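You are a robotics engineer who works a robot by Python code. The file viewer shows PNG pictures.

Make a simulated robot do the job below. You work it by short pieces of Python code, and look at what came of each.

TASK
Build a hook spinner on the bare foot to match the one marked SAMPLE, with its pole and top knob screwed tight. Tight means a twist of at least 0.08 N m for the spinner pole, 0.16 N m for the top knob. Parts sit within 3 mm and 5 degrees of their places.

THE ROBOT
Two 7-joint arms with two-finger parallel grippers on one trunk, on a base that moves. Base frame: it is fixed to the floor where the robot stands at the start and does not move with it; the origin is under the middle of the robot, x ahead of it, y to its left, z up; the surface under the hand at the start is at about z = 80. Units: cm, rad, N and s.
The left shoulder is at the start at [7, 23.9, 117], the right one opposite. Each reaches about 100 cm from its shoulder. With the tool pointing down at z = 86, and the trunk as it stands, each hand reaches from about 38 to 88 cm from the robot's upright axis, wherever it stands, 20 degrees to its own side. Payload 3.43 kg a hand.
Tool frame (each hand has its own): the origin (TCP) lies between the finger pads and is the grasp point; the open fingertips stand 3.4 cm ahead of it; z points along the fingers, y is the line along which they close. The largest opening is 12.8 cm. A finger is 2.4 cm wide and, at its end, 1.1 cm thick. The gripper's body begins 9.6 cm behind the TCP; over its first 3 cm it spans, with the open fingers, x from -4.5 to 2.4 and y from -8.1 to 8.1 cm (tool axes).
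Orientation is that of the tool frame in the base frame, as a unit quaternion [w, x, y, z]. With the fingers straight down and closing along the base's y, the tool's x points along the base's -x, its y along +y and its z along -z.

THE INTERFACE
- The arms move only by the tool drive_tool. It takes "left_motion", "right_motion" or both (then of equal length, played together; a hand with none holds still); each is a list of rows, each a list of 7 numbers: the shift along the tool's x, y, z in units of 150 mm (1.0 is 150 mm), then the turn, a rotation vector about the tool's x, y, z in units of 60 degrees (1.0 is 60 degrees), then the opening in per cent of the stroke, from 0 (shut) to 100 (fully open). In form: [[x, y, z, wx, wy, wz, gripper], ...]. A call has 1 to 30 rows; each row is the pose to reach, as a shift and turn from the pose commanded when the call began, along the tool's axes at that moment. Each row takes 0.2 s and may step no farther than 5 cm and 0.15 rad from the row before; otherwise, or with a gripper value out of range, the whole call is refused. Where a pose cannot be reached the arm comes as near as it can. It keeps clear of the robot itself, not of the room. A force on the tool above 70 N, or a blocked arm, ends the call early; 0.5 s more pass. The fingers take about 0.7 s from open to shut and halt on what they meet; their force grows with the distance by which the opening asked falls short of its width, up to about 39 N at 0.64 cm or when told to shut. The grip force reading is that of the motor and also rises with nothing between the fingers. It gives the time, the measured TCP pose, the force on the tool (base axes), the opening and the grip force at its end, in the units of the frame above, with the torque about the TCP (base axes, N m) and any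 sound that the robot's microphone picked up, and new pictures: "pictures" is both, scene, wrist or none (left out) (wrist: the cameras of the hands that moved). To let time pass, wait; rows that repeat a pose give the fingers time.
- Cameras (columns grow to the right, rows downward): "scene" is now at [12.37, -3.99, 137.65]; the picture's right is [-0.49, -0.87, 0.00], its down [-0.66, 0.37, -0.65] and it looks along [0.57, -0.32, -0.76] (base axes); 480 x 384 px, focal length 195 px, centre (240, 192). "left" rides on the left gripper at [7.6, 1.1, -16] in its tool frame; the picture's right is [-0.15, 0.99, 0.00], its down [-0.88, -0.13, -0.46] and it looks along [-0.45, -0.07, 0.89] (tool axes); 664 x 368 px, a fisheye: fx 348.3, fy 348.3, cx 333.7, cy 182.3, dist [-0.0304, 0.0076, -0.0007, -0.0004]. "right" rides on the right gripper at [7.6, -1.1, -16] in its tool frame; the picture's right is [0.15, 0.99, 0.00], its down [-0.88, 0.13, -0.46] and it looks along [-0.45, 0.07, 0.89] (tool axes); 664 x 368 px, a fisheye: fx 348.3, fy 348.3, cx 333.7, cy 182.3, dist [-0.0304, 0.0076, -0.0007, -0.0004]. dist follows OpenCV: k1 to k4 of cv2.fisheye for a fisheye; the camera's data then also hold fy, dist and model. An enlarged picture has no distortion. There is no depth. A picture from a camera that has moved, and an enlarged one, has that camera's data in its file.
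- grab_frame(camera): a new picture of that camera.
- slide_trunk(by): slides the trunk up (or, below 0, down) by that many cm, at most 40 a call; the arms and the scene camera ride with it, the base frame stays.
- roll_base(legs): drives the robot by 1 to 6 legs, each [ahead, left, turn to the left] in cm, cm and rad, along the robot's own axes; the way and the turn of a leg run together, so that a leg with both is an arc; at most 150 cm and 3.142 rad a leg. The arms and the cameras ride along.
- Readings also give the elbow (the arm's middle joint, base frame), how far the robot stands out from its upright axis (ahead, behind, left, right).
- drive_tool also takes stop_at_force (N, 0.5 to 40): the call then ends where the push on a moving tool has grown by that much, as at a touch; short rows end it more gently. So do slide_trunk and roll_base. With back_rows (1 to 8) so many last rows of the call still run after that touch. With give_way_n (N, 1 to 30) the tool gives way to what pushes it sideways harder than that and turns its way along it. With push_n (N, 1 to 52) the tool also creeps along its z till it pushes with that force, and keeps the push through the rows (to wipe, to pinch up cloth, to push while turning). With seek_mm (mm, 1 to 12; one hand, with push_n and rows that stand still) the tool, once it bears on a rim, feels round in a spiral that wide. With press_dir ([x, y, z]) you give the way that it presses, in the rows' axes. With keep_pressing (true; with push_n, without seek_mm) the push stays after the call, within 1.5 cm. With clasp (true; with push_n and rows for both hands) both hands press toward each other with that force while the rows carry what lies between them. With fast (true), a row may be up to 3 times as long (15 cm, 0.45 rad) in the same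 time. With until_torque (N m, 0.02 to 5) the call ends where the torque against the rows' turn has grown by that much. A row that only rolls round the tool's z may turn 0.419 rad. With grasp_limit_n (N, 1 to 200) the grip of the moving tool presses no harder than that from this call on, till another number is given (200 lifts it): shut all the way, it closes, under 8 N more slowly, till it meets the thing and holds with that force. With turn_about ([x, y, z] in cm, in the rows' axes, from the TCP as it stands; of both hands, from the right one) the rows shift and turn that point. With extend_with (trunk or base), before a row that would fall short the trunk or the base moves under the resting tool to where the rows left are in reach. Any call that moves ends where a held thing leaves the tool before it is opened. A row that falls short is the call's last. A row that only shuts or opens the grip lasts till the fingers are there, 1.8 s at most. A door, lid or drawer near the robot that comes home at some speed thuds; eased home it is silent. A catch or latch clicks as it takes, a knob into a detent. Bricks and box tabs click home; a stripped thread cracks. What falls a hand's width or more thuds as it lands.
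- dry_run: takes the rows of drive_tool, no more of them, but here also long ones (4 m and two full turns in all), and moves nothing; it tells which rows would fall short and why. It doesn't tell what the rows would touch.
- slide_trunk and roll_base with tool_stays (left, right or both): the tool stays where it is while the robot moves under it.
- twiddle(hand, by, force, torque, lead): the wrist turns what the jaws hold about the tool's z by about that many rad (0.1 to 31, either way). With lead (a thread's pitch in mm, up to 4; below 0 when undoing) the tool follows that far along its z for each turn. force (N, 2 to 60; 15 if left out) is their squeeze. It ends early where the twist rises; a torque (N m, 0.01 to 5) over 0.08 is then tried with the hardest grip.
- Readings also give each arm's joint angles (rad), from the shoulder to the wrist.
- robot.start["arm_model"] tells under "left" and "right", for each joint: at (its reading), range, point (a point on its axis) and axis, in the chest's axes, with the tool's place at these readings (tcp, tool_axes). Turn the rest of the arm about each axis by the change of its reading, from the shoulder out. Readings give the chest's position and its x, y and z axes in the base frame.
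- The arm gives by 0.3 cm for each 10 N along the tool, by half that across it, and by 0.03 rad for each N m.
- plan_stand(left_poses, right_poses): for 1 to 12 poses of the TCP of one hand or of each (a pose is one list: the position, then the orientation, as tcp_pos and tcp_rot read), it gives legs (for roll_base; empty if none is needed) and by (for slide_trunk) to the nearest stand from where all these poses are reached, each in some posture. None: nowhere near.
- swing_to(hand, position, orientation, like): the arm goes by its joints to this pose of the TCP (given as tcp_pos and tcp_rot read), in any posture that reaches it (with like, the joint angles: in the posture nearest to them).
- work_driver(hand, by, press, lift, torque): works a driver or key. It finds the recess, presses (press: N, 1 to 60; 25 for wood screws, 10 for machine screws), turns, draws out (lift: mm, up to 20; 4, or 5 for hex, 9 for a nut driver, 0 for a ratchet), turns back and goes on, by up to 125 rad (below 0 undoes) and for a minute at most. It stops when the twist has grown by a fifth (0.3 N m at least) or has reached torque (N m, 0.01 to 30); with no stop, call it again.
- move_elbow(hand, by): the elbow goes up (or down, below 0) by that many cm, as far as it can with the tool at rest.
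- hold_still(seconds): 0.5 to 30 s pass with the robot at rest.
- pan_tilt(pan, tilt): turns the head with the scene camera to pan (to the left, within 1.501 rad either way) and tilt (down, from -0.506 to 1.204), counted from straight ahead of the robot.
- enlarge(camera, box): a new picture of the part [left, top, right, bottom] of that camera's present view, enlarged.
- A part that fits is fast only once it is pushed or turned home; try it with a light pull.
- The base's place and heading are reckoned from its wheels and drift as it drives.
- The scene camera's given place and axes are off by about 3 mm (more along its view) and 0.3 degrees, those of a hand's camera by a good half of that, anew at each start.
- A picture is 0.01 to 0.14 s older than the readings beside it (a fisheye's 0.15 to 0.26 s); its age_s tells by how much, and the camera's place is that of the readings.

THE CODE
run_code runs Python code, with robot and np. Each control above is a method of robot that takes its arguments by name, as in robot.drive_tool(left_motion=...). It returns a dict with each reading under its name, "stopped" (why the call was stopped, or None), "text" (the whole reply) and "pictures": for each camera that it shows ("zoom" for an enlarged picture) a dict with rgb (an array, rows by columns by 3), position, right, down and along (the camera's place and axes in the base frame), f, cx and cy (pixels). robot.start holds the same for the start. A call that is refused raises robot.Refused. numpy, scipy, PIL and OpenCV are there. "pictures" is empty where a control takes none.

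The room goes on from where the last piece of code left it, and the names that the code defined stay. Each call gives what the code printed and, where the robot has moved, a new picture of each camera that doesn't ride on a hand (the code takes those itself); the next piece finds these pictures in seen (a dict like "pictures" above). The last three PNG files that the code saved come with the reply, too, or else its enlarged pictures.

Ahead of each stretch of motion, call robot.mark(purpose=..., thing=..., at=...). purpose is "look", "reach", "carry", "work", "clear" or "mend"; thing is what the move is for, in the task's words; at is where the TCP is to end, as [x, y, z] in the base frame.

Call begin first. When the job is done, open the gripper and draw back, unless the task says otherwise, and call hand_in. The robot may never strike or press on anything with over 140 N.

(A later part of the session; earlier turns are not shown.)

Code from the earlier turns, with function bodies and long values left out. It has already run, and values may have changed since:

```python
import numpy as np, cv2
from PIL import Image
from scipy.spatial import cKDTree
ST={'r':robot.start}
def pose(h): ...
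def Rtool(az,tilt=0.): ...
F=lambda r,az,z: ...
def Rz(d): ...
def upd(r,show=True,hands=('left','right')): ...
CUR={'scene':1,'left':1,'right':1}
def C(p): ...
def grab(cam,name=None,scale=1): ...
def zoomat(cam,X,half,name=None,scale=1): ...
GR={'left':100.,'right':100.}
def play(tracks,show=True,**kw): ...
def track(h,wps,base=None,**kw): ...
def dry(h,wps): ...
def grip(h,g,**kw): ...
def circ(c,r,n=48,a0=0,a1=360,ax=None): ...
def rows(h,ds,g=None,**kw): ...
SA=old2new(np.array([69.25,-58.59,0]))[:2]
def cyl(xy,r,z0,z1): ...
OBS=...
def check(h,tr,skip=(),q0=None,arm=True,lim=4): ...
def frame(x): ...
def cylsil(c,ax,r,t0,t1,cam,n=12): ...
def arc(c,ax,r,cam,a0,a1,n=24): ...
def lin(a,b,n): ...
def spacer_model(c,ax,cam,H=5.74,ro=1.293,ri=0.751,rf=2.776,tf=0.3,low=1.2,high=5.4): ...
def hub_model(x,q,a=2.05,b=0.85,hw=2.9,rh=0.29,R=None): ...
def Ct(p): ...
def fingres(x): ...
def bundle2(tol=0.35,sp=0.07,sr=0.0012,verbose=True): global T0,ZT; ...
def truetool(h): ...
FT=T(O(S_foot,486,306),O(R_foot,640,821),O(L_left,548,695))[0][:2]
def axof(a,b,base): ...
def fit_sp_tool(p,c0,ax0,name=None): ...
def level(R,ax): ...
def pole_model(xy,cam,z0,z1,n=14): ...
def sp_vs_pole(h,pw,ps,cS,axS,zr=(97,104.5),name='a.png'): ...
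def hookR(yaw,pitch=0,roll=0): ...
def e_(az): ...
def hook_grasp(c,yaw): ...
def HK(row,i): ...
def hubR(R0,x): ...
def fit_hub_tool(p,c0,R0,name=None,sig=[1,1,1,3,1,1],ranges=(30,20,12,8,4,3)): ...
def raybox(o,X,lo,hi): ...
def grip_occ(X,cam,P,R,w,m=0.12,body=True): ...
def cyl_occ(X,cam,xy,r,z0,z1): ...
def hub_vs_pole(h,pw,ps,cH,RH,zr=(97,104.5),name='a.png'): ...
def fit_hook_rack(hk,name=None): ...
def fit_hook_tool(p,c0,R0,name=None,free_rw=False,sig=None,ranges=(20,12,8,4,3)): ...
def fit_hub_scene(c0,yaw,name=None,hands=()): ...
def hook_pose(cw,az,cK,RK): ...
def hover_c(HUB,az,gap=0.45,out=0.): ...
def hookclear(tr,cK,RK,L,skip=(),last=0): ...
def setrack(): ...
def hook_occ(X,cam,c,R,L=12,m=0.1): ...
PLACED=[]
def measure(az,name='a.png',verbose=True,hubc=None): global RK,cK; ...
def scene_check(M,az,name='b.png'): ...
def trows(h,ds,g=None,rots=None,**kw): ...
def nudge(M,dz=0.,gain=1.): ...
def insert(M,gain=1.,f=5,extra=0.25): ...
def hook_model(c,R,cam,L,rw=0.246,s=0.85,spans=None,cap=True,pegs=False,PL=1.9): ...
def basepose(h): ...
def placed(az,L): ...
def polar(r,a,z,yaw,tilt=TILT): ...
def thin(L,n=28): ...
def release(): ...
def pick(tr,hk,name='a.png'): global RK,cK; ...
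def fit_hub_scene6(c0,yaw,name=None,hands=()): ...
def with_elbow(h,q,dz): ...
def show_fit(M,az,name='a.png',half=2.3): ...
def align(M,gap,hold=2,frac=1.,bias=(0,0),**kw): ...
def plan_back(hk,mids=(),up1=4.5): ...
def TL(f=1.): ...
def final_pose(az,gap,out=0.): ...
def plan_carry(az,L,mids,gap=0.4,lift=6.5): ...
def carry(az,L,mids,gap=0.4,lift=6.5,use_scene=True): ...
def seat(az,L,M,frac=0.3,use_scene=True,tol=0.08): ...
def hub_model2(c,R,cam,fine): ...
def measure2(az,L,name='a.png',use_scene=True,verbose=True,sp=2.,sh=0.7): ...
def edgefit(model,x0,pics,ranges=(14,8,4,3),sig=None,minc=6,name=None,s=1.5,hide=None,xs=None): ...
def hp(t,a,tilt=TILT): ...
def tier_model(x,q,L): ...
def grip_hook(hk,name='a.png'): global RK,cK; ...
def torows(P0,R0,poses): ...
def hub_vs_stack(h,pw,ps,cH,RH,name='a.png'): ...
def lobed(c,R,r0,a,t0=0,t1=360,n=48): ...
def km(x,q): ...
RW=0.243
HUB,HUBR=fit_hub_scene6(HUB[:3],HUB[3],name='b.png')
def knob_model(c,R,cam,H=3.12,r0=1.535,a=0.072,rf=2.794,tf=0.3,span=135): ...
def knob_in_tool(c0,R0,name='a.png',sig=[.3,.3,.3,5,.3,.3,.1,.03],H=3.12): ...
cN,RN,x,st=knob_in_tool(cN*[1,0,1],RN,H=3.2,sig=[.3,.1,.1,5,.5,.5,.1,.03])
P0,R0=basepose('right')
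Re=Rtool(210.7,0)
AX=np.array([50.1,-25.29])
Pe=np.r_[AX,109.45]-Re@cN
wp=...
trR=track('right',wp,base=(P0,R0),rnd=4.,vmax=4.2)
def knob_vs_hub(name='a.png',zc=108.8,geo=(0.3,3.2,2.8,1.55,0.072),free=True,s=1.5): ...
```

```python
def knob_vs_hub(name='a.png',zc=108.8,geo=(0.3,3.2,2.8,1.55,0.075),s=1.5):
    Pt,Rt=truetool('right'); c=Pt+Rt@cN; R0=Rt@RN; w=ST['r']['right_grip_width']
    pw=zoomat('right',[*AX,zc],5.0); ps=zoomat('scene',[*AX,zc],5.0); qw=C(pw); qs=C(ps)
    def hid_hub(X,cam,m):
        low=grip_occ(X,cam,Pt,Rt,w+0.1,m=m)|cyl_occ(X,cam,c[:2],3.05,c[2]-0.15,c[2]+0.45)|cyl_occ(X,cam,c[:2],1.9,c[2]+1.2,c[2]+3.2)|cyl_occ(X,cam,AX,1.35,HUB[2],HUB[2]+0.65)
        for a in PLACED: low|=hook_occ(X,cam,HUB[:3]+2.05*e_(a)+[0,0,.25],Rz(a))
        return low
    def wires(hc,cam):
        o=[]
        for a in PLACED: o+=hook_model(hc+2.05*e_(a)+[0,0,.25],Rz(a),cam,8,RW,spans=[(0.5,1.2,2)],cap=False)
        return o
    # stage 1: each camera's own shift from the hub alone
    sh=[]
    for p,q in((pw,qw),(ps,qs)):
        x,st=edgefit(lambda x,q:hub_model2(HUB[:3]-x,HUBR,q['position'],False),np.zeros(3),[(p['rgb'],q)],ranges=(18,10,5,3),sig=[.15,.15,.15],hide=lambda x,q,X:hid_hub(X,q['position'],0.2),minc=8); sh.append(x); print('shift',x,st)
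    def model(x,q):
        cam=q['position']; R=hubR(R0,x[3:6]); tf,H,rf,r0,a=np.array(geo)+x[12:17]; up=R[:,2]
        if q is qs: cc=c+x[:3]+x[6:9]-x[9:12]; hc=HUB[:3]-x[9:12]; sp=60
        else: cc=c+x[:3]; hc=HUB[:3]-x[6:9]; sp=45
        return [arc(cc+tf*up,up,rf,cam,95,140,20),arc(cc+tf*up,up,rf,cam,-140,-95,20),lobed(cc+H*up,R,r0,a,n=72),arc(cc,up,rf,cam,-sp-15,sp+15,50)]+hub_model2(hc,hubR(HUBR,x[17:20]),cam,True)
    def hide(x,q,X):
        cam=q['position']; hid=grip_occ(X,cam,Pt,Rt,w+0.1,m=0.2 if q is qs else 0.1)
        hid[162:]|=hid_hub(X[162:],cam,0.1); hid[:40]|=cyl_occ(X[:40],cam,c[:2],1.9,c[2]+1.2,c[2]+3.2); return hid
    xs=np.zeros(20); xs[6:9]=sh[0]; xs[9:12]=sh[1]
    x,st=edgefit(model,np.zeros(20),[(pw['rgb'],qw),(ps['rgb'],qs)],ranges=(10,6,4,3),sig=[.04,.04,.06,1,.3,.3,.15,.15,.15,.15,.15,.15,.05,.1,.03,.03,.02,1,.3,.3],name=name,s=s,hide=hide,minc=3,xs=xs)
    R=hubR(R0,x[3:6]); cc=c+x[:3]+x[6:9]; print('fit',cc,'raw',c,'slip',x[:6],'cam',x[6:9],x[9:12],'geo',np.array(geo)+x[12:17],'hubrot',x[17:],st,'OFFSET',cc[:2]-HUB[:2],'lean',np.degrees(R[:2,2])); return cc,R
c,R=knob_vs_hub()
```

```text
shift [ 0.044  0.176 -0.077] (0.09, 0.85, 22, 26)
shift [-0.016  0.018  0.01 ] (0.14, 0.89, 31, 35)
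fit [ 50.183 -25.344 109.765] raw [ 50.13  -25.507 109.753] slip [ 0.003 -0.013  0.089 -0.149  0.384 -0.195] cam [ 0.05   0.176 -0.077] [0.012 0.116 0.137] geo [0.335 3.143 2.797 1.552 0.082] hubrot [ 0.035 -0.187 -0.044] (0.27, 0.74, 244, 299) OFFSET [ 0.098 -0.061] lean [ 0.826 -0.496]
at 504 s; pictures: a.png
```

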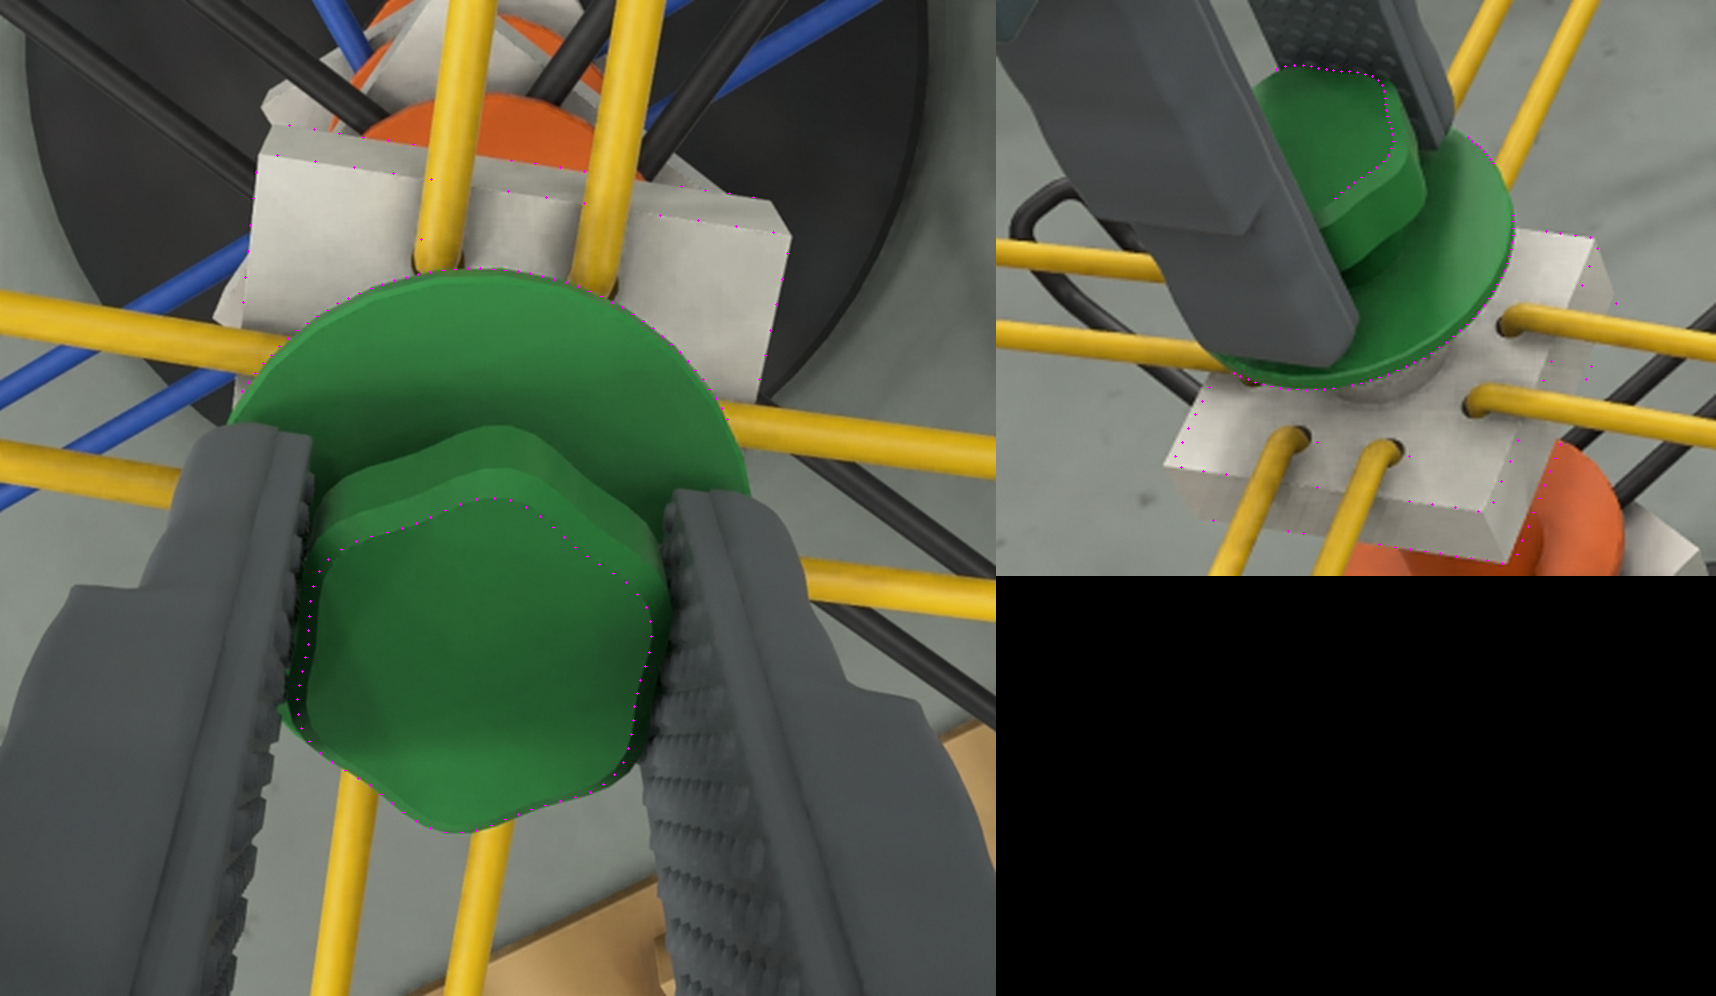

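```python
d=np.array([-0.05,0.13])
r=rows('right',[[0.6*d[0],0.6*d[1],-0.25],[d[0],d[1],-0.5],[d[0],d[1],-0.5],[d[0],d[1],-0.5]],stop_at_force=4)
CUR['scene']=max(CUR.values())+1
c,R=knob_vs_hub(zc=108.5)
```

```text
stopped: None t 504.8
right [ 49.97 -25.19 113.44] az 210.38 tilt -0.11 side -0.03 F [0.0, 0.1, -0.9] T [0.0, 0.01, -0.01] w 3.35 gf 22.7
   q [1.649, 0.367, -1.447, 2.098, 1.707, -1.663, 0.841] elbow [39.69, -57.01, 133.4]
  > right joints allow a turn about the tool's z of: [2.967, -3.84]
shift [-0.018  0.025  0.078] (0.12, 0.74, 22, 27)
shift [-0.03   0.015  0.023] (0.12, 0.85, 29, 34)
fit [ 50.148 -25.229 109.027] raw [ 50.1   -25.245 109.132] slip [ 0.008 -0.014  0.065 -0.054  0.228 -0.262] cam [ 0.039  0.03  -0.169] [-0.04   0.032  0.049] geo [0.35  3.175 2.797 1.549 0.078] hubrot [ 0.058 -0.304  0.058] (0.31, 0.81, 260, 290) OFFSET [0.063 0.055] lean [ 0.634 -0.588]
at 505 s; pictures: scene, a.png
```

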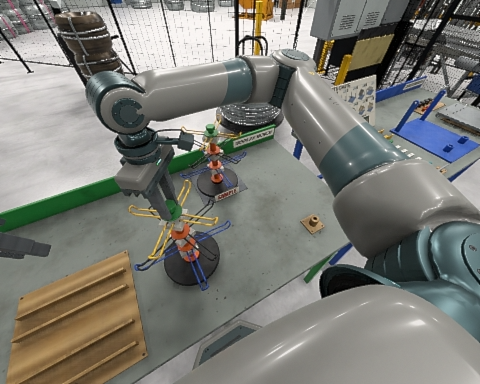

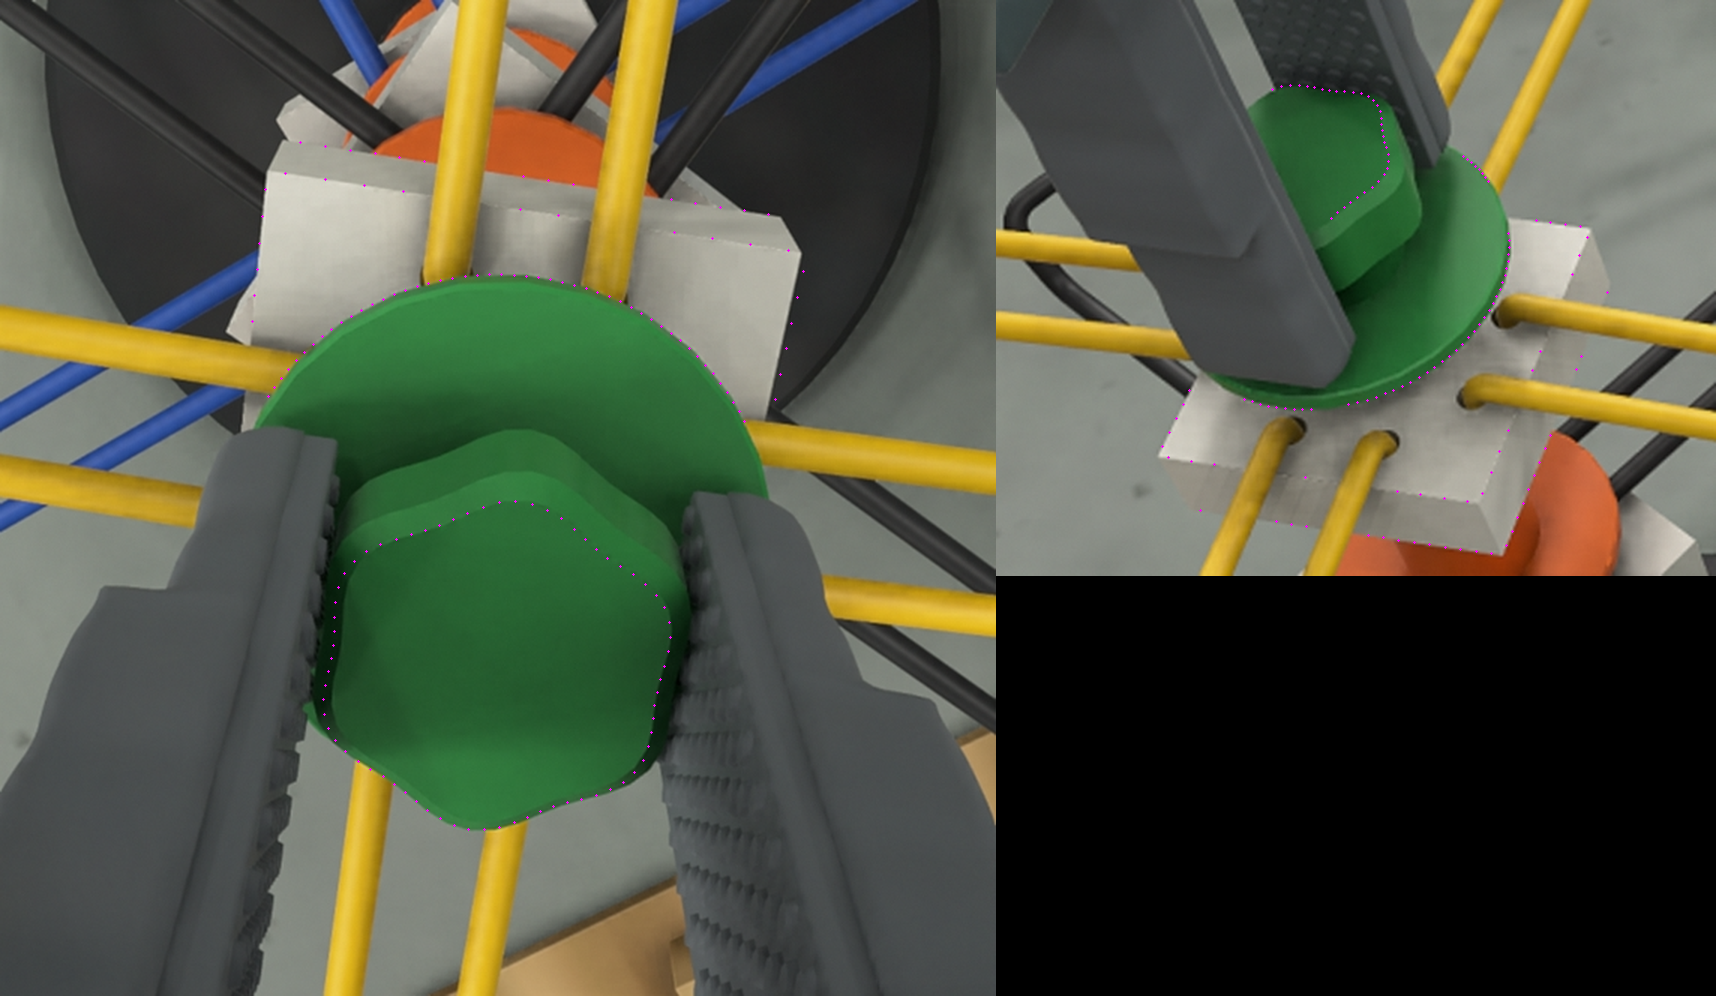

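```python
d=np.array([-0.03,-0.04]); z0=pose('right')[0][2]
zs=[0.1,0.22,0.35,0.5,0.65,0.8,0.95,1.1,1.25,1.4,1.55]
r=rows('right',[[d[0],d[1],-z] for z in zs],stop_at_force=4)
CUR['scene']=max(CUR.values())+1
print(z0-pose('right')[0][2])
c,R=knob_vs_hub(zc=108.2)
```

```text
stopped: stopped in row 10 (right hand): the force on the tool changed by as much as was asked; the commanded pose now lies on the row's line, as far along as the tool got t 507.3
right [ 50.01 -25.3  112.3 ] az 210.38 tilt -0.08 side -0.14 F [2.4, 0.4, -0.2] T [-0.08, -0.06, -0.05] w 3.35 gf 23.1
   q [1.635, 0.368, -1.459, 2.103, 1.684, -1.656, 0.843] elbow [39.69, -57.26, 133.0]
  > right joints allow a turn about the tool's z of: [2.793, -3.84]
  > stopped in row 10 (right hand): the force on the tool changed by as much as was asked; the commanded pose now lies on the row's line, as far along as the tool got
1.1400000000000006
shift [-0.131  0.063  0.109] (0.08, 0.81, 21, 26)
shift [-0.013 -0.     0.015] (0.08, 0.88, 29, 33)
fit [ 50.1   -25.283 108.148] raw [ 50.193 -25.346 108.085] slip [ 0.02  -0.009  0.016 -0.119  0.324 -0.315] cam [-0.114  0.073  0.047] [-0.054  0.021  0.084] geo [0.336 3.162 2.803 1.553 0.08 ] hubrot [ 0.025 -0.341 -0.076] (0.32, 0.83, 265, 292) OFFSET [0.015 0.   ] lean [ 0.696 -0.309]
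at 507 s; pictures: scene, a.png
```

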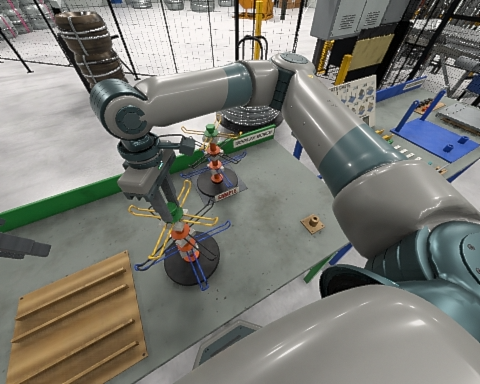

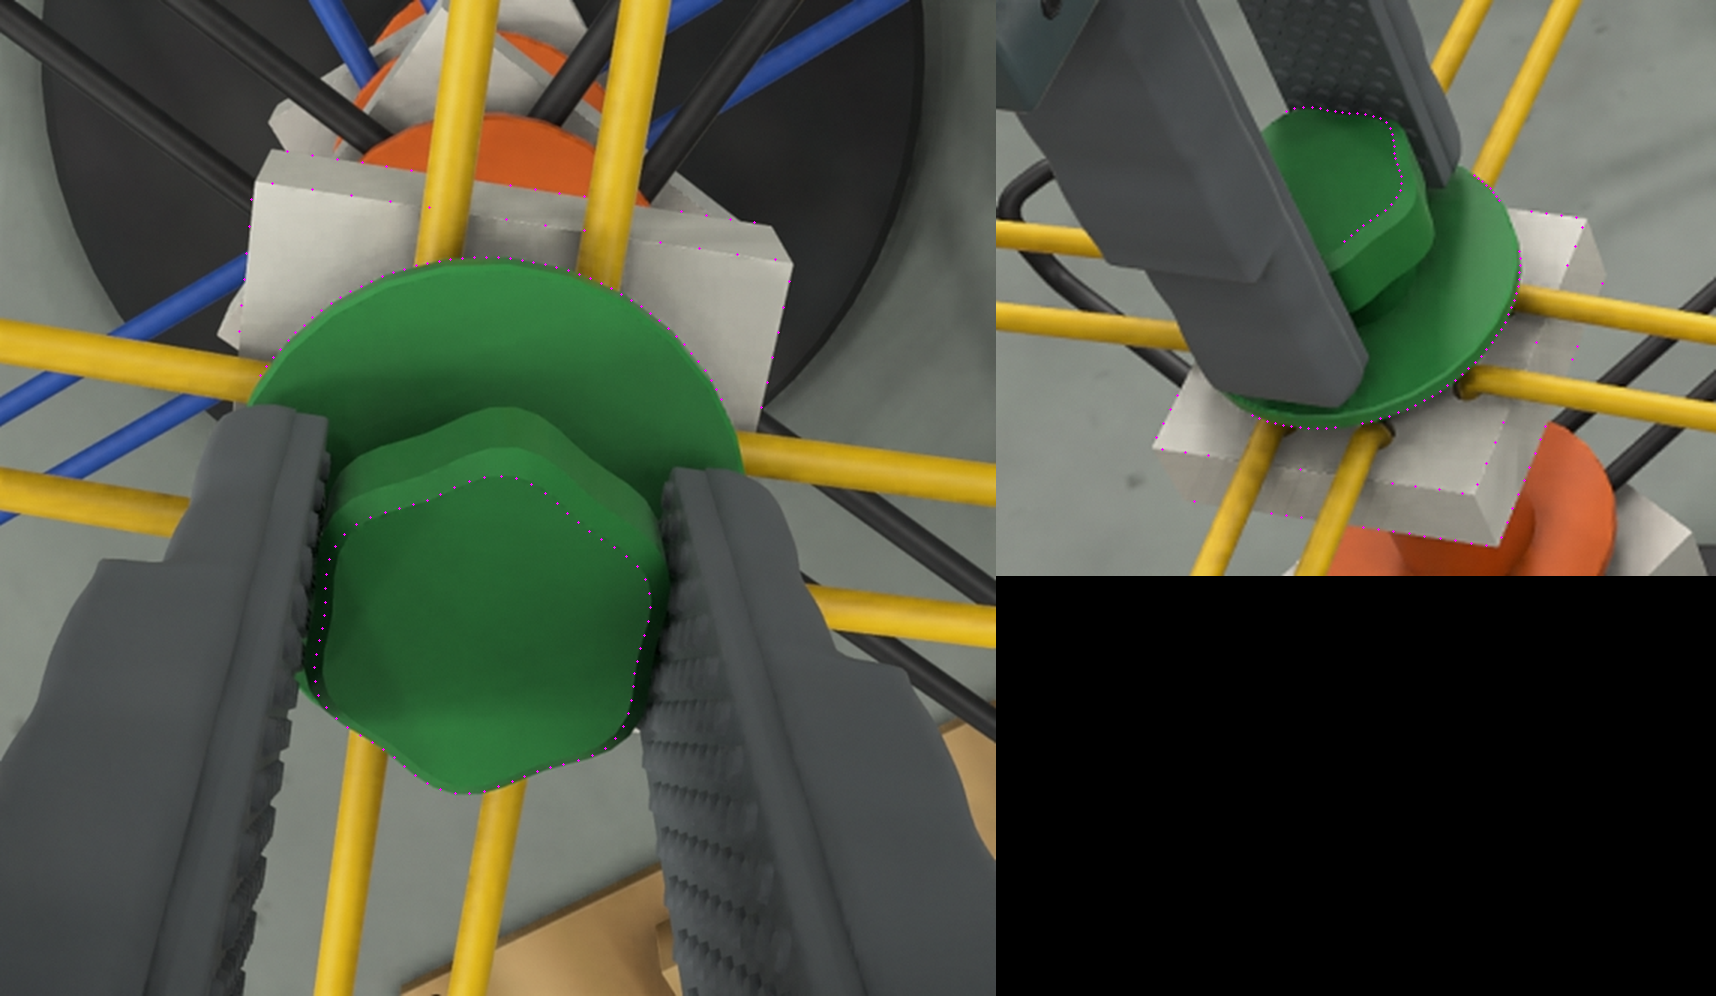

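```python
B_foot=zoomat('scene',[*FT,88],17)
robot.mark(purpose='work',thing='top knob',at=[*map(float,pose('right')[0]-[0,0,0.5])])
r=robot.twiddle(hand='right',by=31,force=15,torque=0.22,lead=1.25); upd(r,hands=('right',))
CUR['right']=max(CUR.values())+1; CUR['scene']=max(CUR.values())+1
GR['right']=round(r['right_grip_width']/12.8*100,1)
A_foot=zoomat('scene',[*FT,88],17)
Image.fromarray(np.hstack([B_foot['rgb'],A_foot['rgb']])).resize((1728,691),Image.LANCZOS).save('b.png')
p=zoomat('scene',[*AX,108],5,'a.png',1.6)
```

```text
stopped: None t 571.7
right [ 50.03 -25.29 112.05] az 70.31 tilt 0.50 side -0.91 F [0.3, 0.3, -0.4] T [0.01, -0.03, 0.0] w 5.2 gf 0.0
   q [2.279, 0.192, -2.231, 2.093, 2.087, -0.871, 3.014] elbow [35.3, -48.77, 156.22]
  > fingers rolled: 18.151
  > strokes: 7
at 572 s; pictures: scene, b.png, a.png
```

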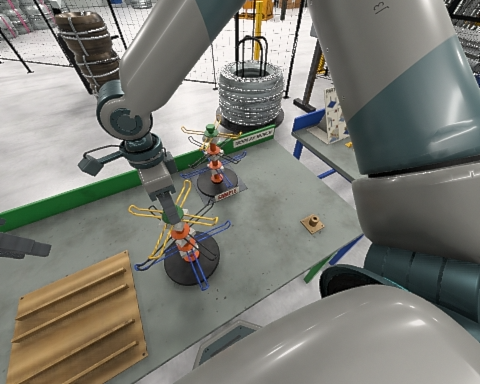

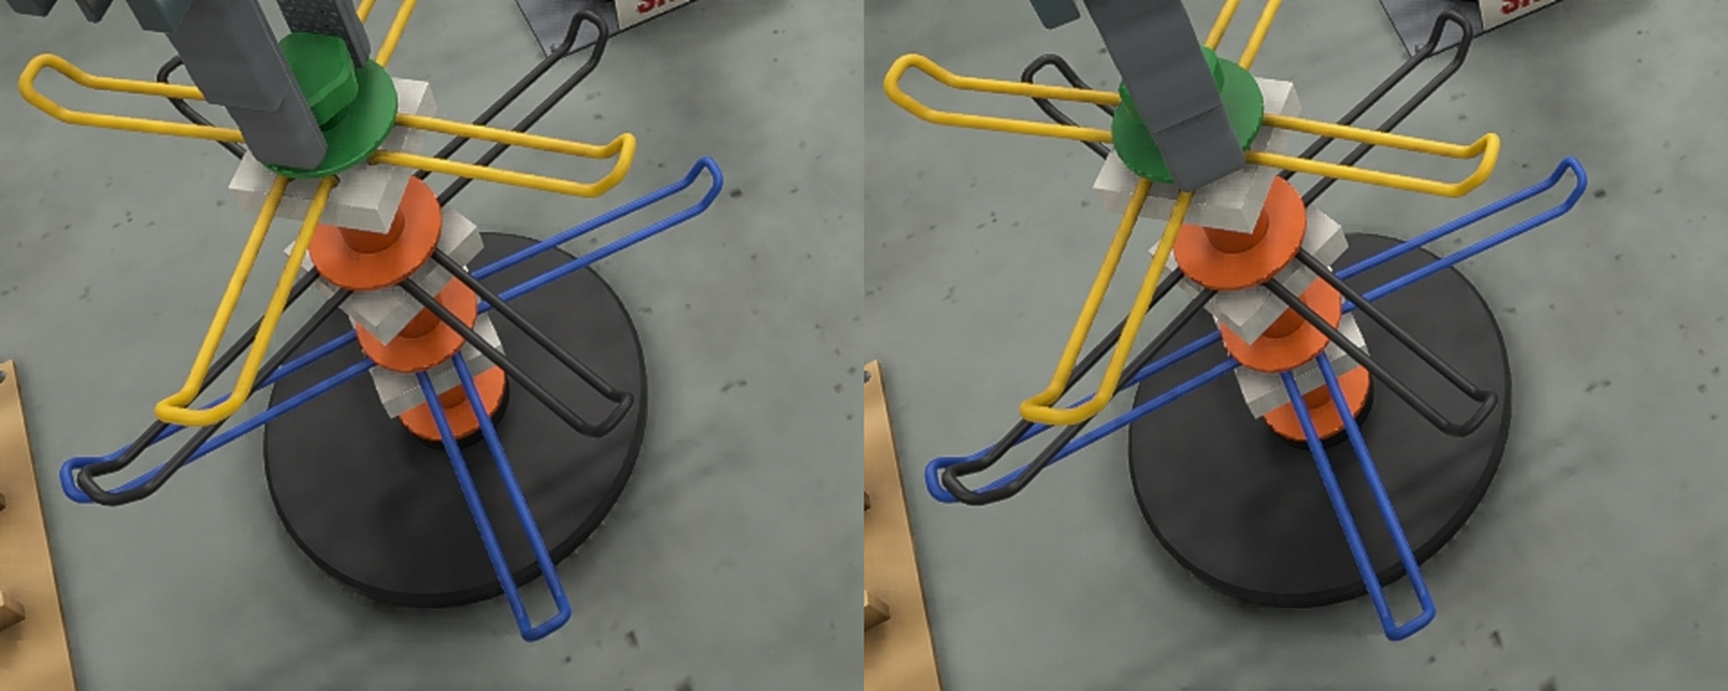

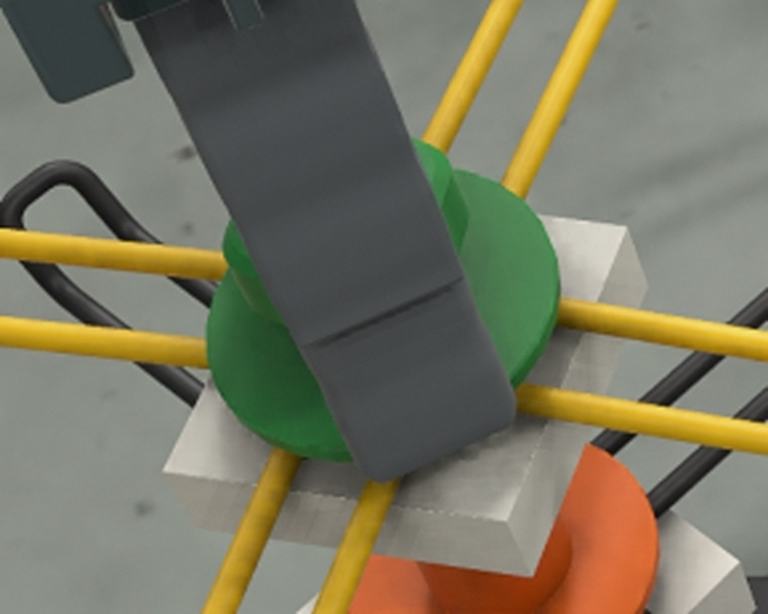

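```python
r=robot.twiddle(hand='right',by=16,force=15,torque=0.22,lead=1.25); upd(r,hands=('right',))
CUR['right']=max(CUR.values())+1; CUR['scene']=max(CUR.values())+1
GR['right']=round(r['right_grip_width']/12.8*100,1)
A_foot=zoomat('scene',[*FT,88],17)
Image.fromarray(np.hstack([B_foot['rgb'],A_foot['rgb']])).resize((1728,691),Image.LANCZOS).save('b.png')
p=zoomat('scene',[*AX,108],5,'a.png',1.6)
```

```text
stopped: the twist at the wrist rose to the torque asked for t 616.3
right [ 50.01 -25.28 111.72] az 195.06 tilt 0.89 side 0.23 F [-0.1, -0.7, -0.1] T [0.0, -0.02, 0.01] w 5.19 gf 0.0
   q [1.916, 0.349, -1.803, 2.093, 1.817, -1.323, 1.04] elbow [37.88, -56.0, 143.03]
  > fingers rolled: 6.772
  > strokes: 5
  > stopped: the twist at the wrist rose to the torque asked for
at 616 s; pictures: scene, b.png, a.png
```

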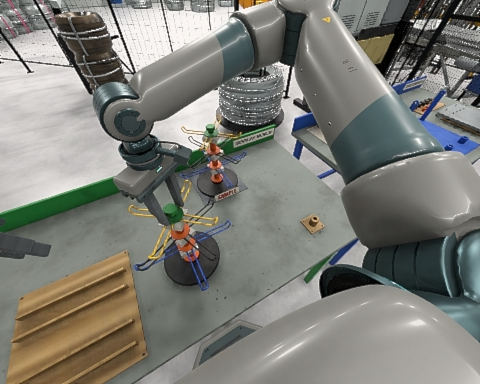

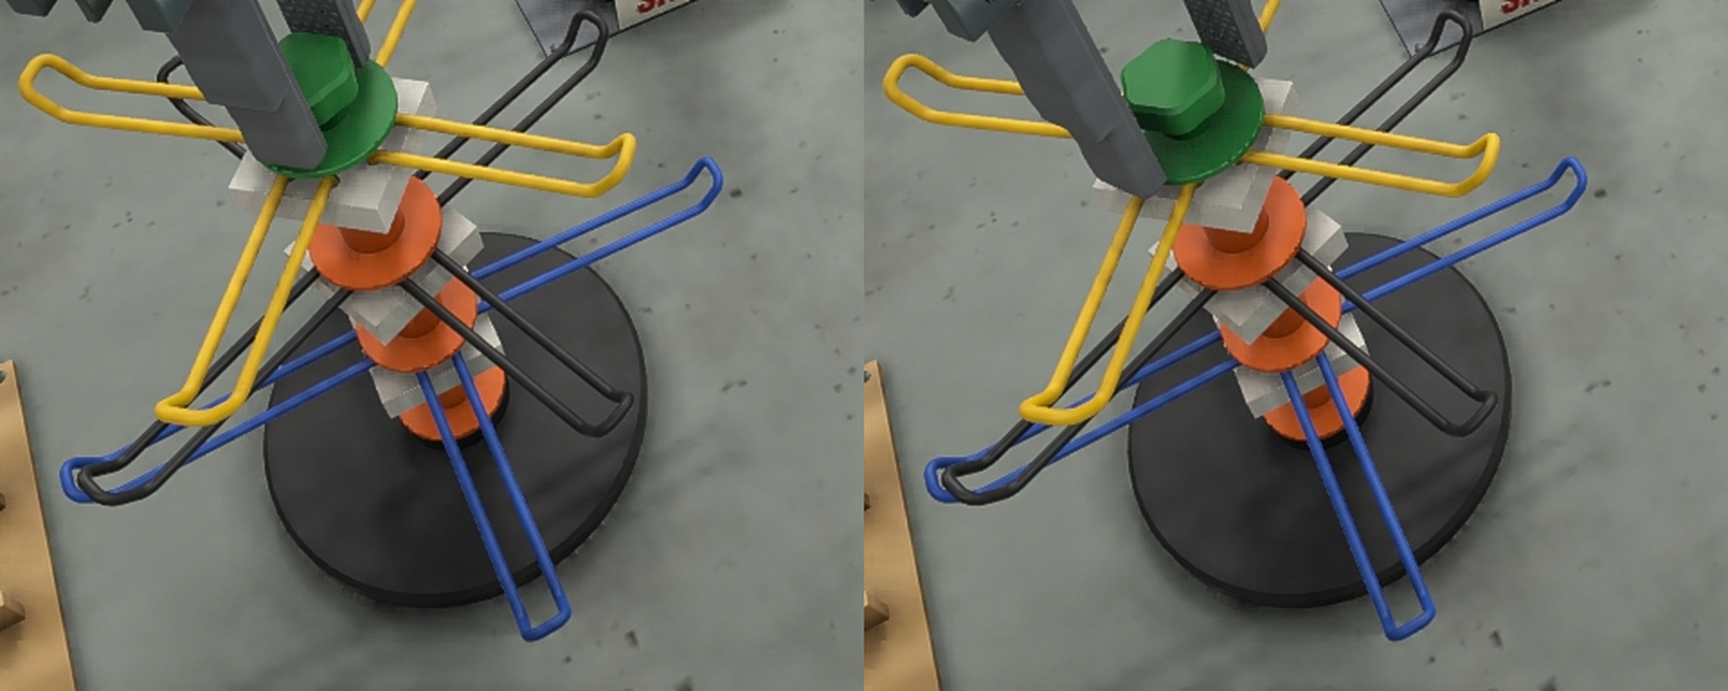

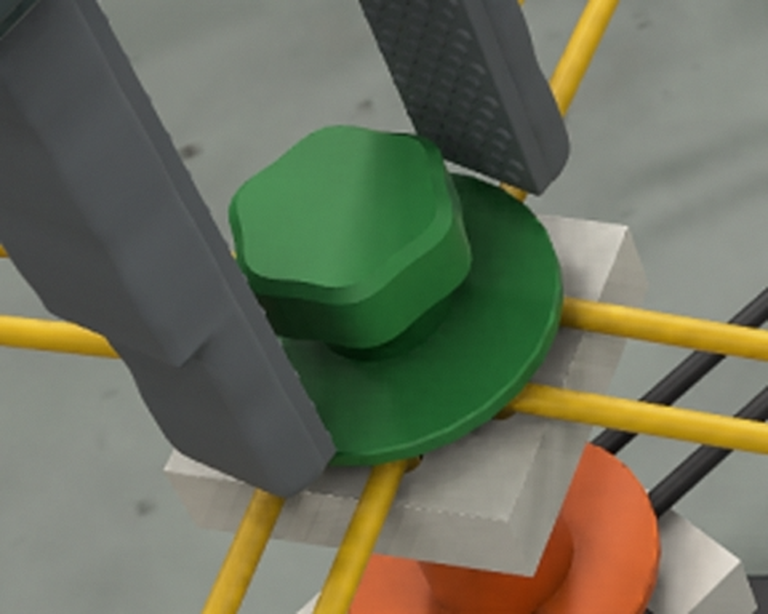

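```python
def fit_knob_scene(xy,name,hands=()):
    p=zoomat('scene',[*xy,109],5); q=C(p); best=None
    def model(x,q):
        c=np.array([xy[0]+x[0],xy[1]+x[1],x[2]]); up=np.array([0,0,1.]); cam=q['position']
        return [arc(c+0.34*up,up,2.8,cam,95,135,16),arc(c+0.34*up,up,2.8,cam,-135,-95,16),arc(c,up,2.8,cam,-75,75,50),lobed(c+3.17*up,Rz(x[3]),1.55,0.078,n=72)]
    def hide(x,q,X):
        hid=np.zeros(len(X),bool)
        for h in hands: hid|=grip_occ(X,q['position'],*pose(h),ST['r'][h+'_grip_width']+0.1,m=0.25)
        return hid
    for ph in (0,15,30,45):
        x,st=edgefit(model,[0,0,107.6,ph],[(p['rgb'],q)],ranges=(10,6,4,3),sig=[.05,.05,.5,20],hide=hide,minc=3)
        if best is None or st[1]>best[1][1]: best=(x,st)
    x,st=edgefit(model,[0,0,107.6,best[0][3]],[(p['rgb'],q)],ranges=(4,3),sig=[.05,.05,.5,20],hide=hide,minc=3,xs=best[0],name=name,s=1.6); print(x,st); return x
xa=fit_knob_scene(HUB[:2],'a.png',hands=('right',))
xb=fit_knob_scene(np.array(SA[:2]),'b.png')
```

```text
[  0.021  -0.002 107.703  31.924] (0.28, 0.75, 81, 92)
[  0.094   0.024 107.726  36.756] (0.74, 0.63, 154, 154)
at 616 s; pictures: a.png, b.png
```

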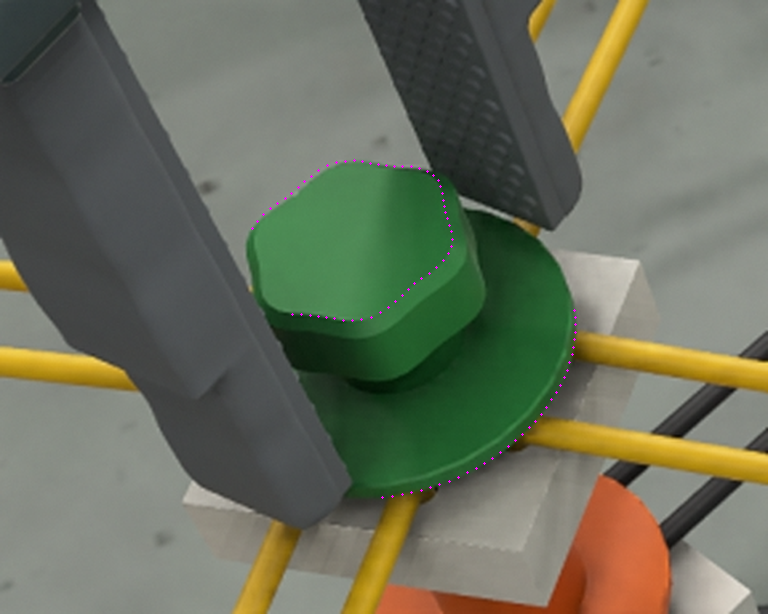

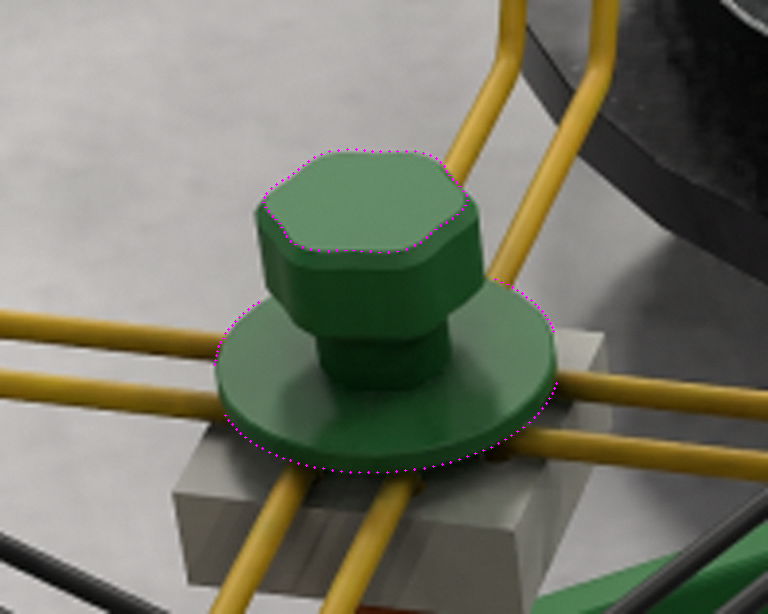

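```python
OBS['topknob']=np.vstack([cyl(FT,2.8,107.7,108.0),cyl(FT,1.8,108.5,111)])
P0,R0=basepose('right'); Pe=np.array([42.,-42.,117.5])
tr=track('right',[(P0+[0,0,6.5],R0,60),(Pe,R0,70)],base=(P0,R0),rnd=3.,vmax=4.0)
check('right',tr,lim=6); t=dry('right',[(w[0],w[1]) for w in thin(tr[2])]); print(t); print(np.round([w[0] for w in tr[2]],1))
if t.startswith('every'):
    robot.mark(purpose='clear',thing='top knob',at=[*map(float,Pe)])
    r=play({'right':tr})
CUR['scene']=max(CUR.values())+1
pa=zoomat('scene',[*FT,96],19,'a.png',2); pb=zoomat('scene',[*SA[:2],96],19,'b.png',2)
```

```text
right 9 rows; ik err 0.000 q [ 2.03  0.83 -1.79  2.25  1.9  -1.49  0.74] {'pole': (2.2, 'finger', 0), 'stack': (3.1, 'finger', 0), 'hooks': (2.5, 'finger', 0), 'topknob': (1.0, 'finger', 0)}
every row is in reach
[[ 50.  -25.4 113.1]
 [ 50.  -25.4 115.8]
 [ 49.4 -26.5 118. ]
 [ 48.  -29.5 118.2]
 [ 46.5 -32.7 118. ]
 [ 44.9 -35.9 117.8]
 [ 43.4 -39.1 117.7]
 [ 42.4 -41.2 117.5]
 [ 42.  -42.  117.5]]
stopped: None t 619.2
right [ 42.09 -42.08 117.46] az 195.06 tilt 0.62 side 0.54 F [-0.6, 0.0, 0.2] T [-0.01, 0.01, -0.02] w 8.89 gf 0.0
   q [2.016, 0.836, -1.765, 2.26, 1.901, -1.496, 0.749] elbow [21.63, -68.76, 142.78]
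  > right joints allow a turn about the tool's z of: [2.443, -3.84]
at 619 s; pictures: scene, a.png, b.png
```

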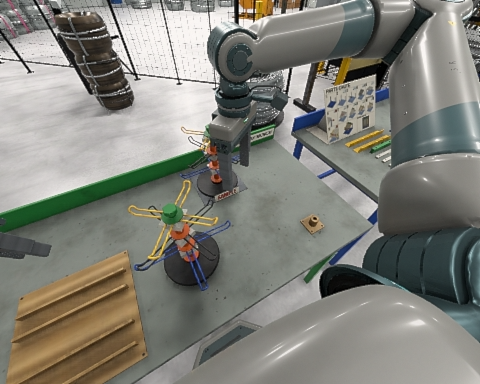

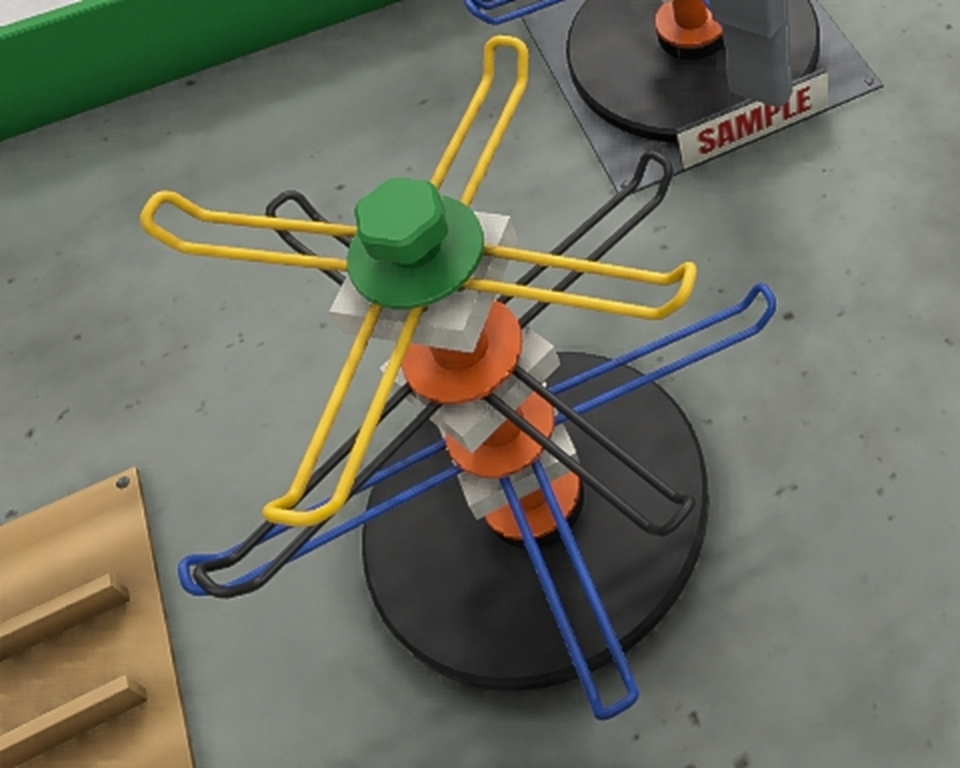

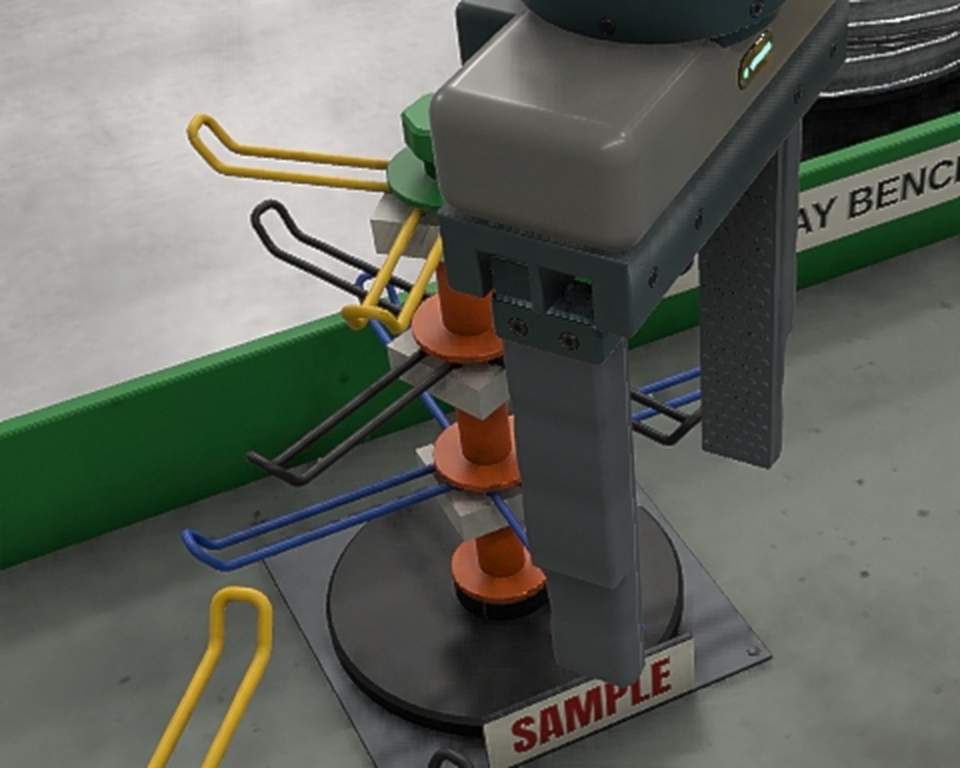

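```python
gl=grab('left'); gr=grab('right')
Image.fromarray(np.vstack([gl['rgb'],gr['rgb']])).resize((996,1104),Image.LANCZOS).save('a.png')
p=zoomat('right',[*FT,96],19,'b.png',1.5)
p=zoomat('left',[*FT,96],19,'c.png',1.5)
```

```text
at 619 s; pictures: a.png, b.png, c.png
```

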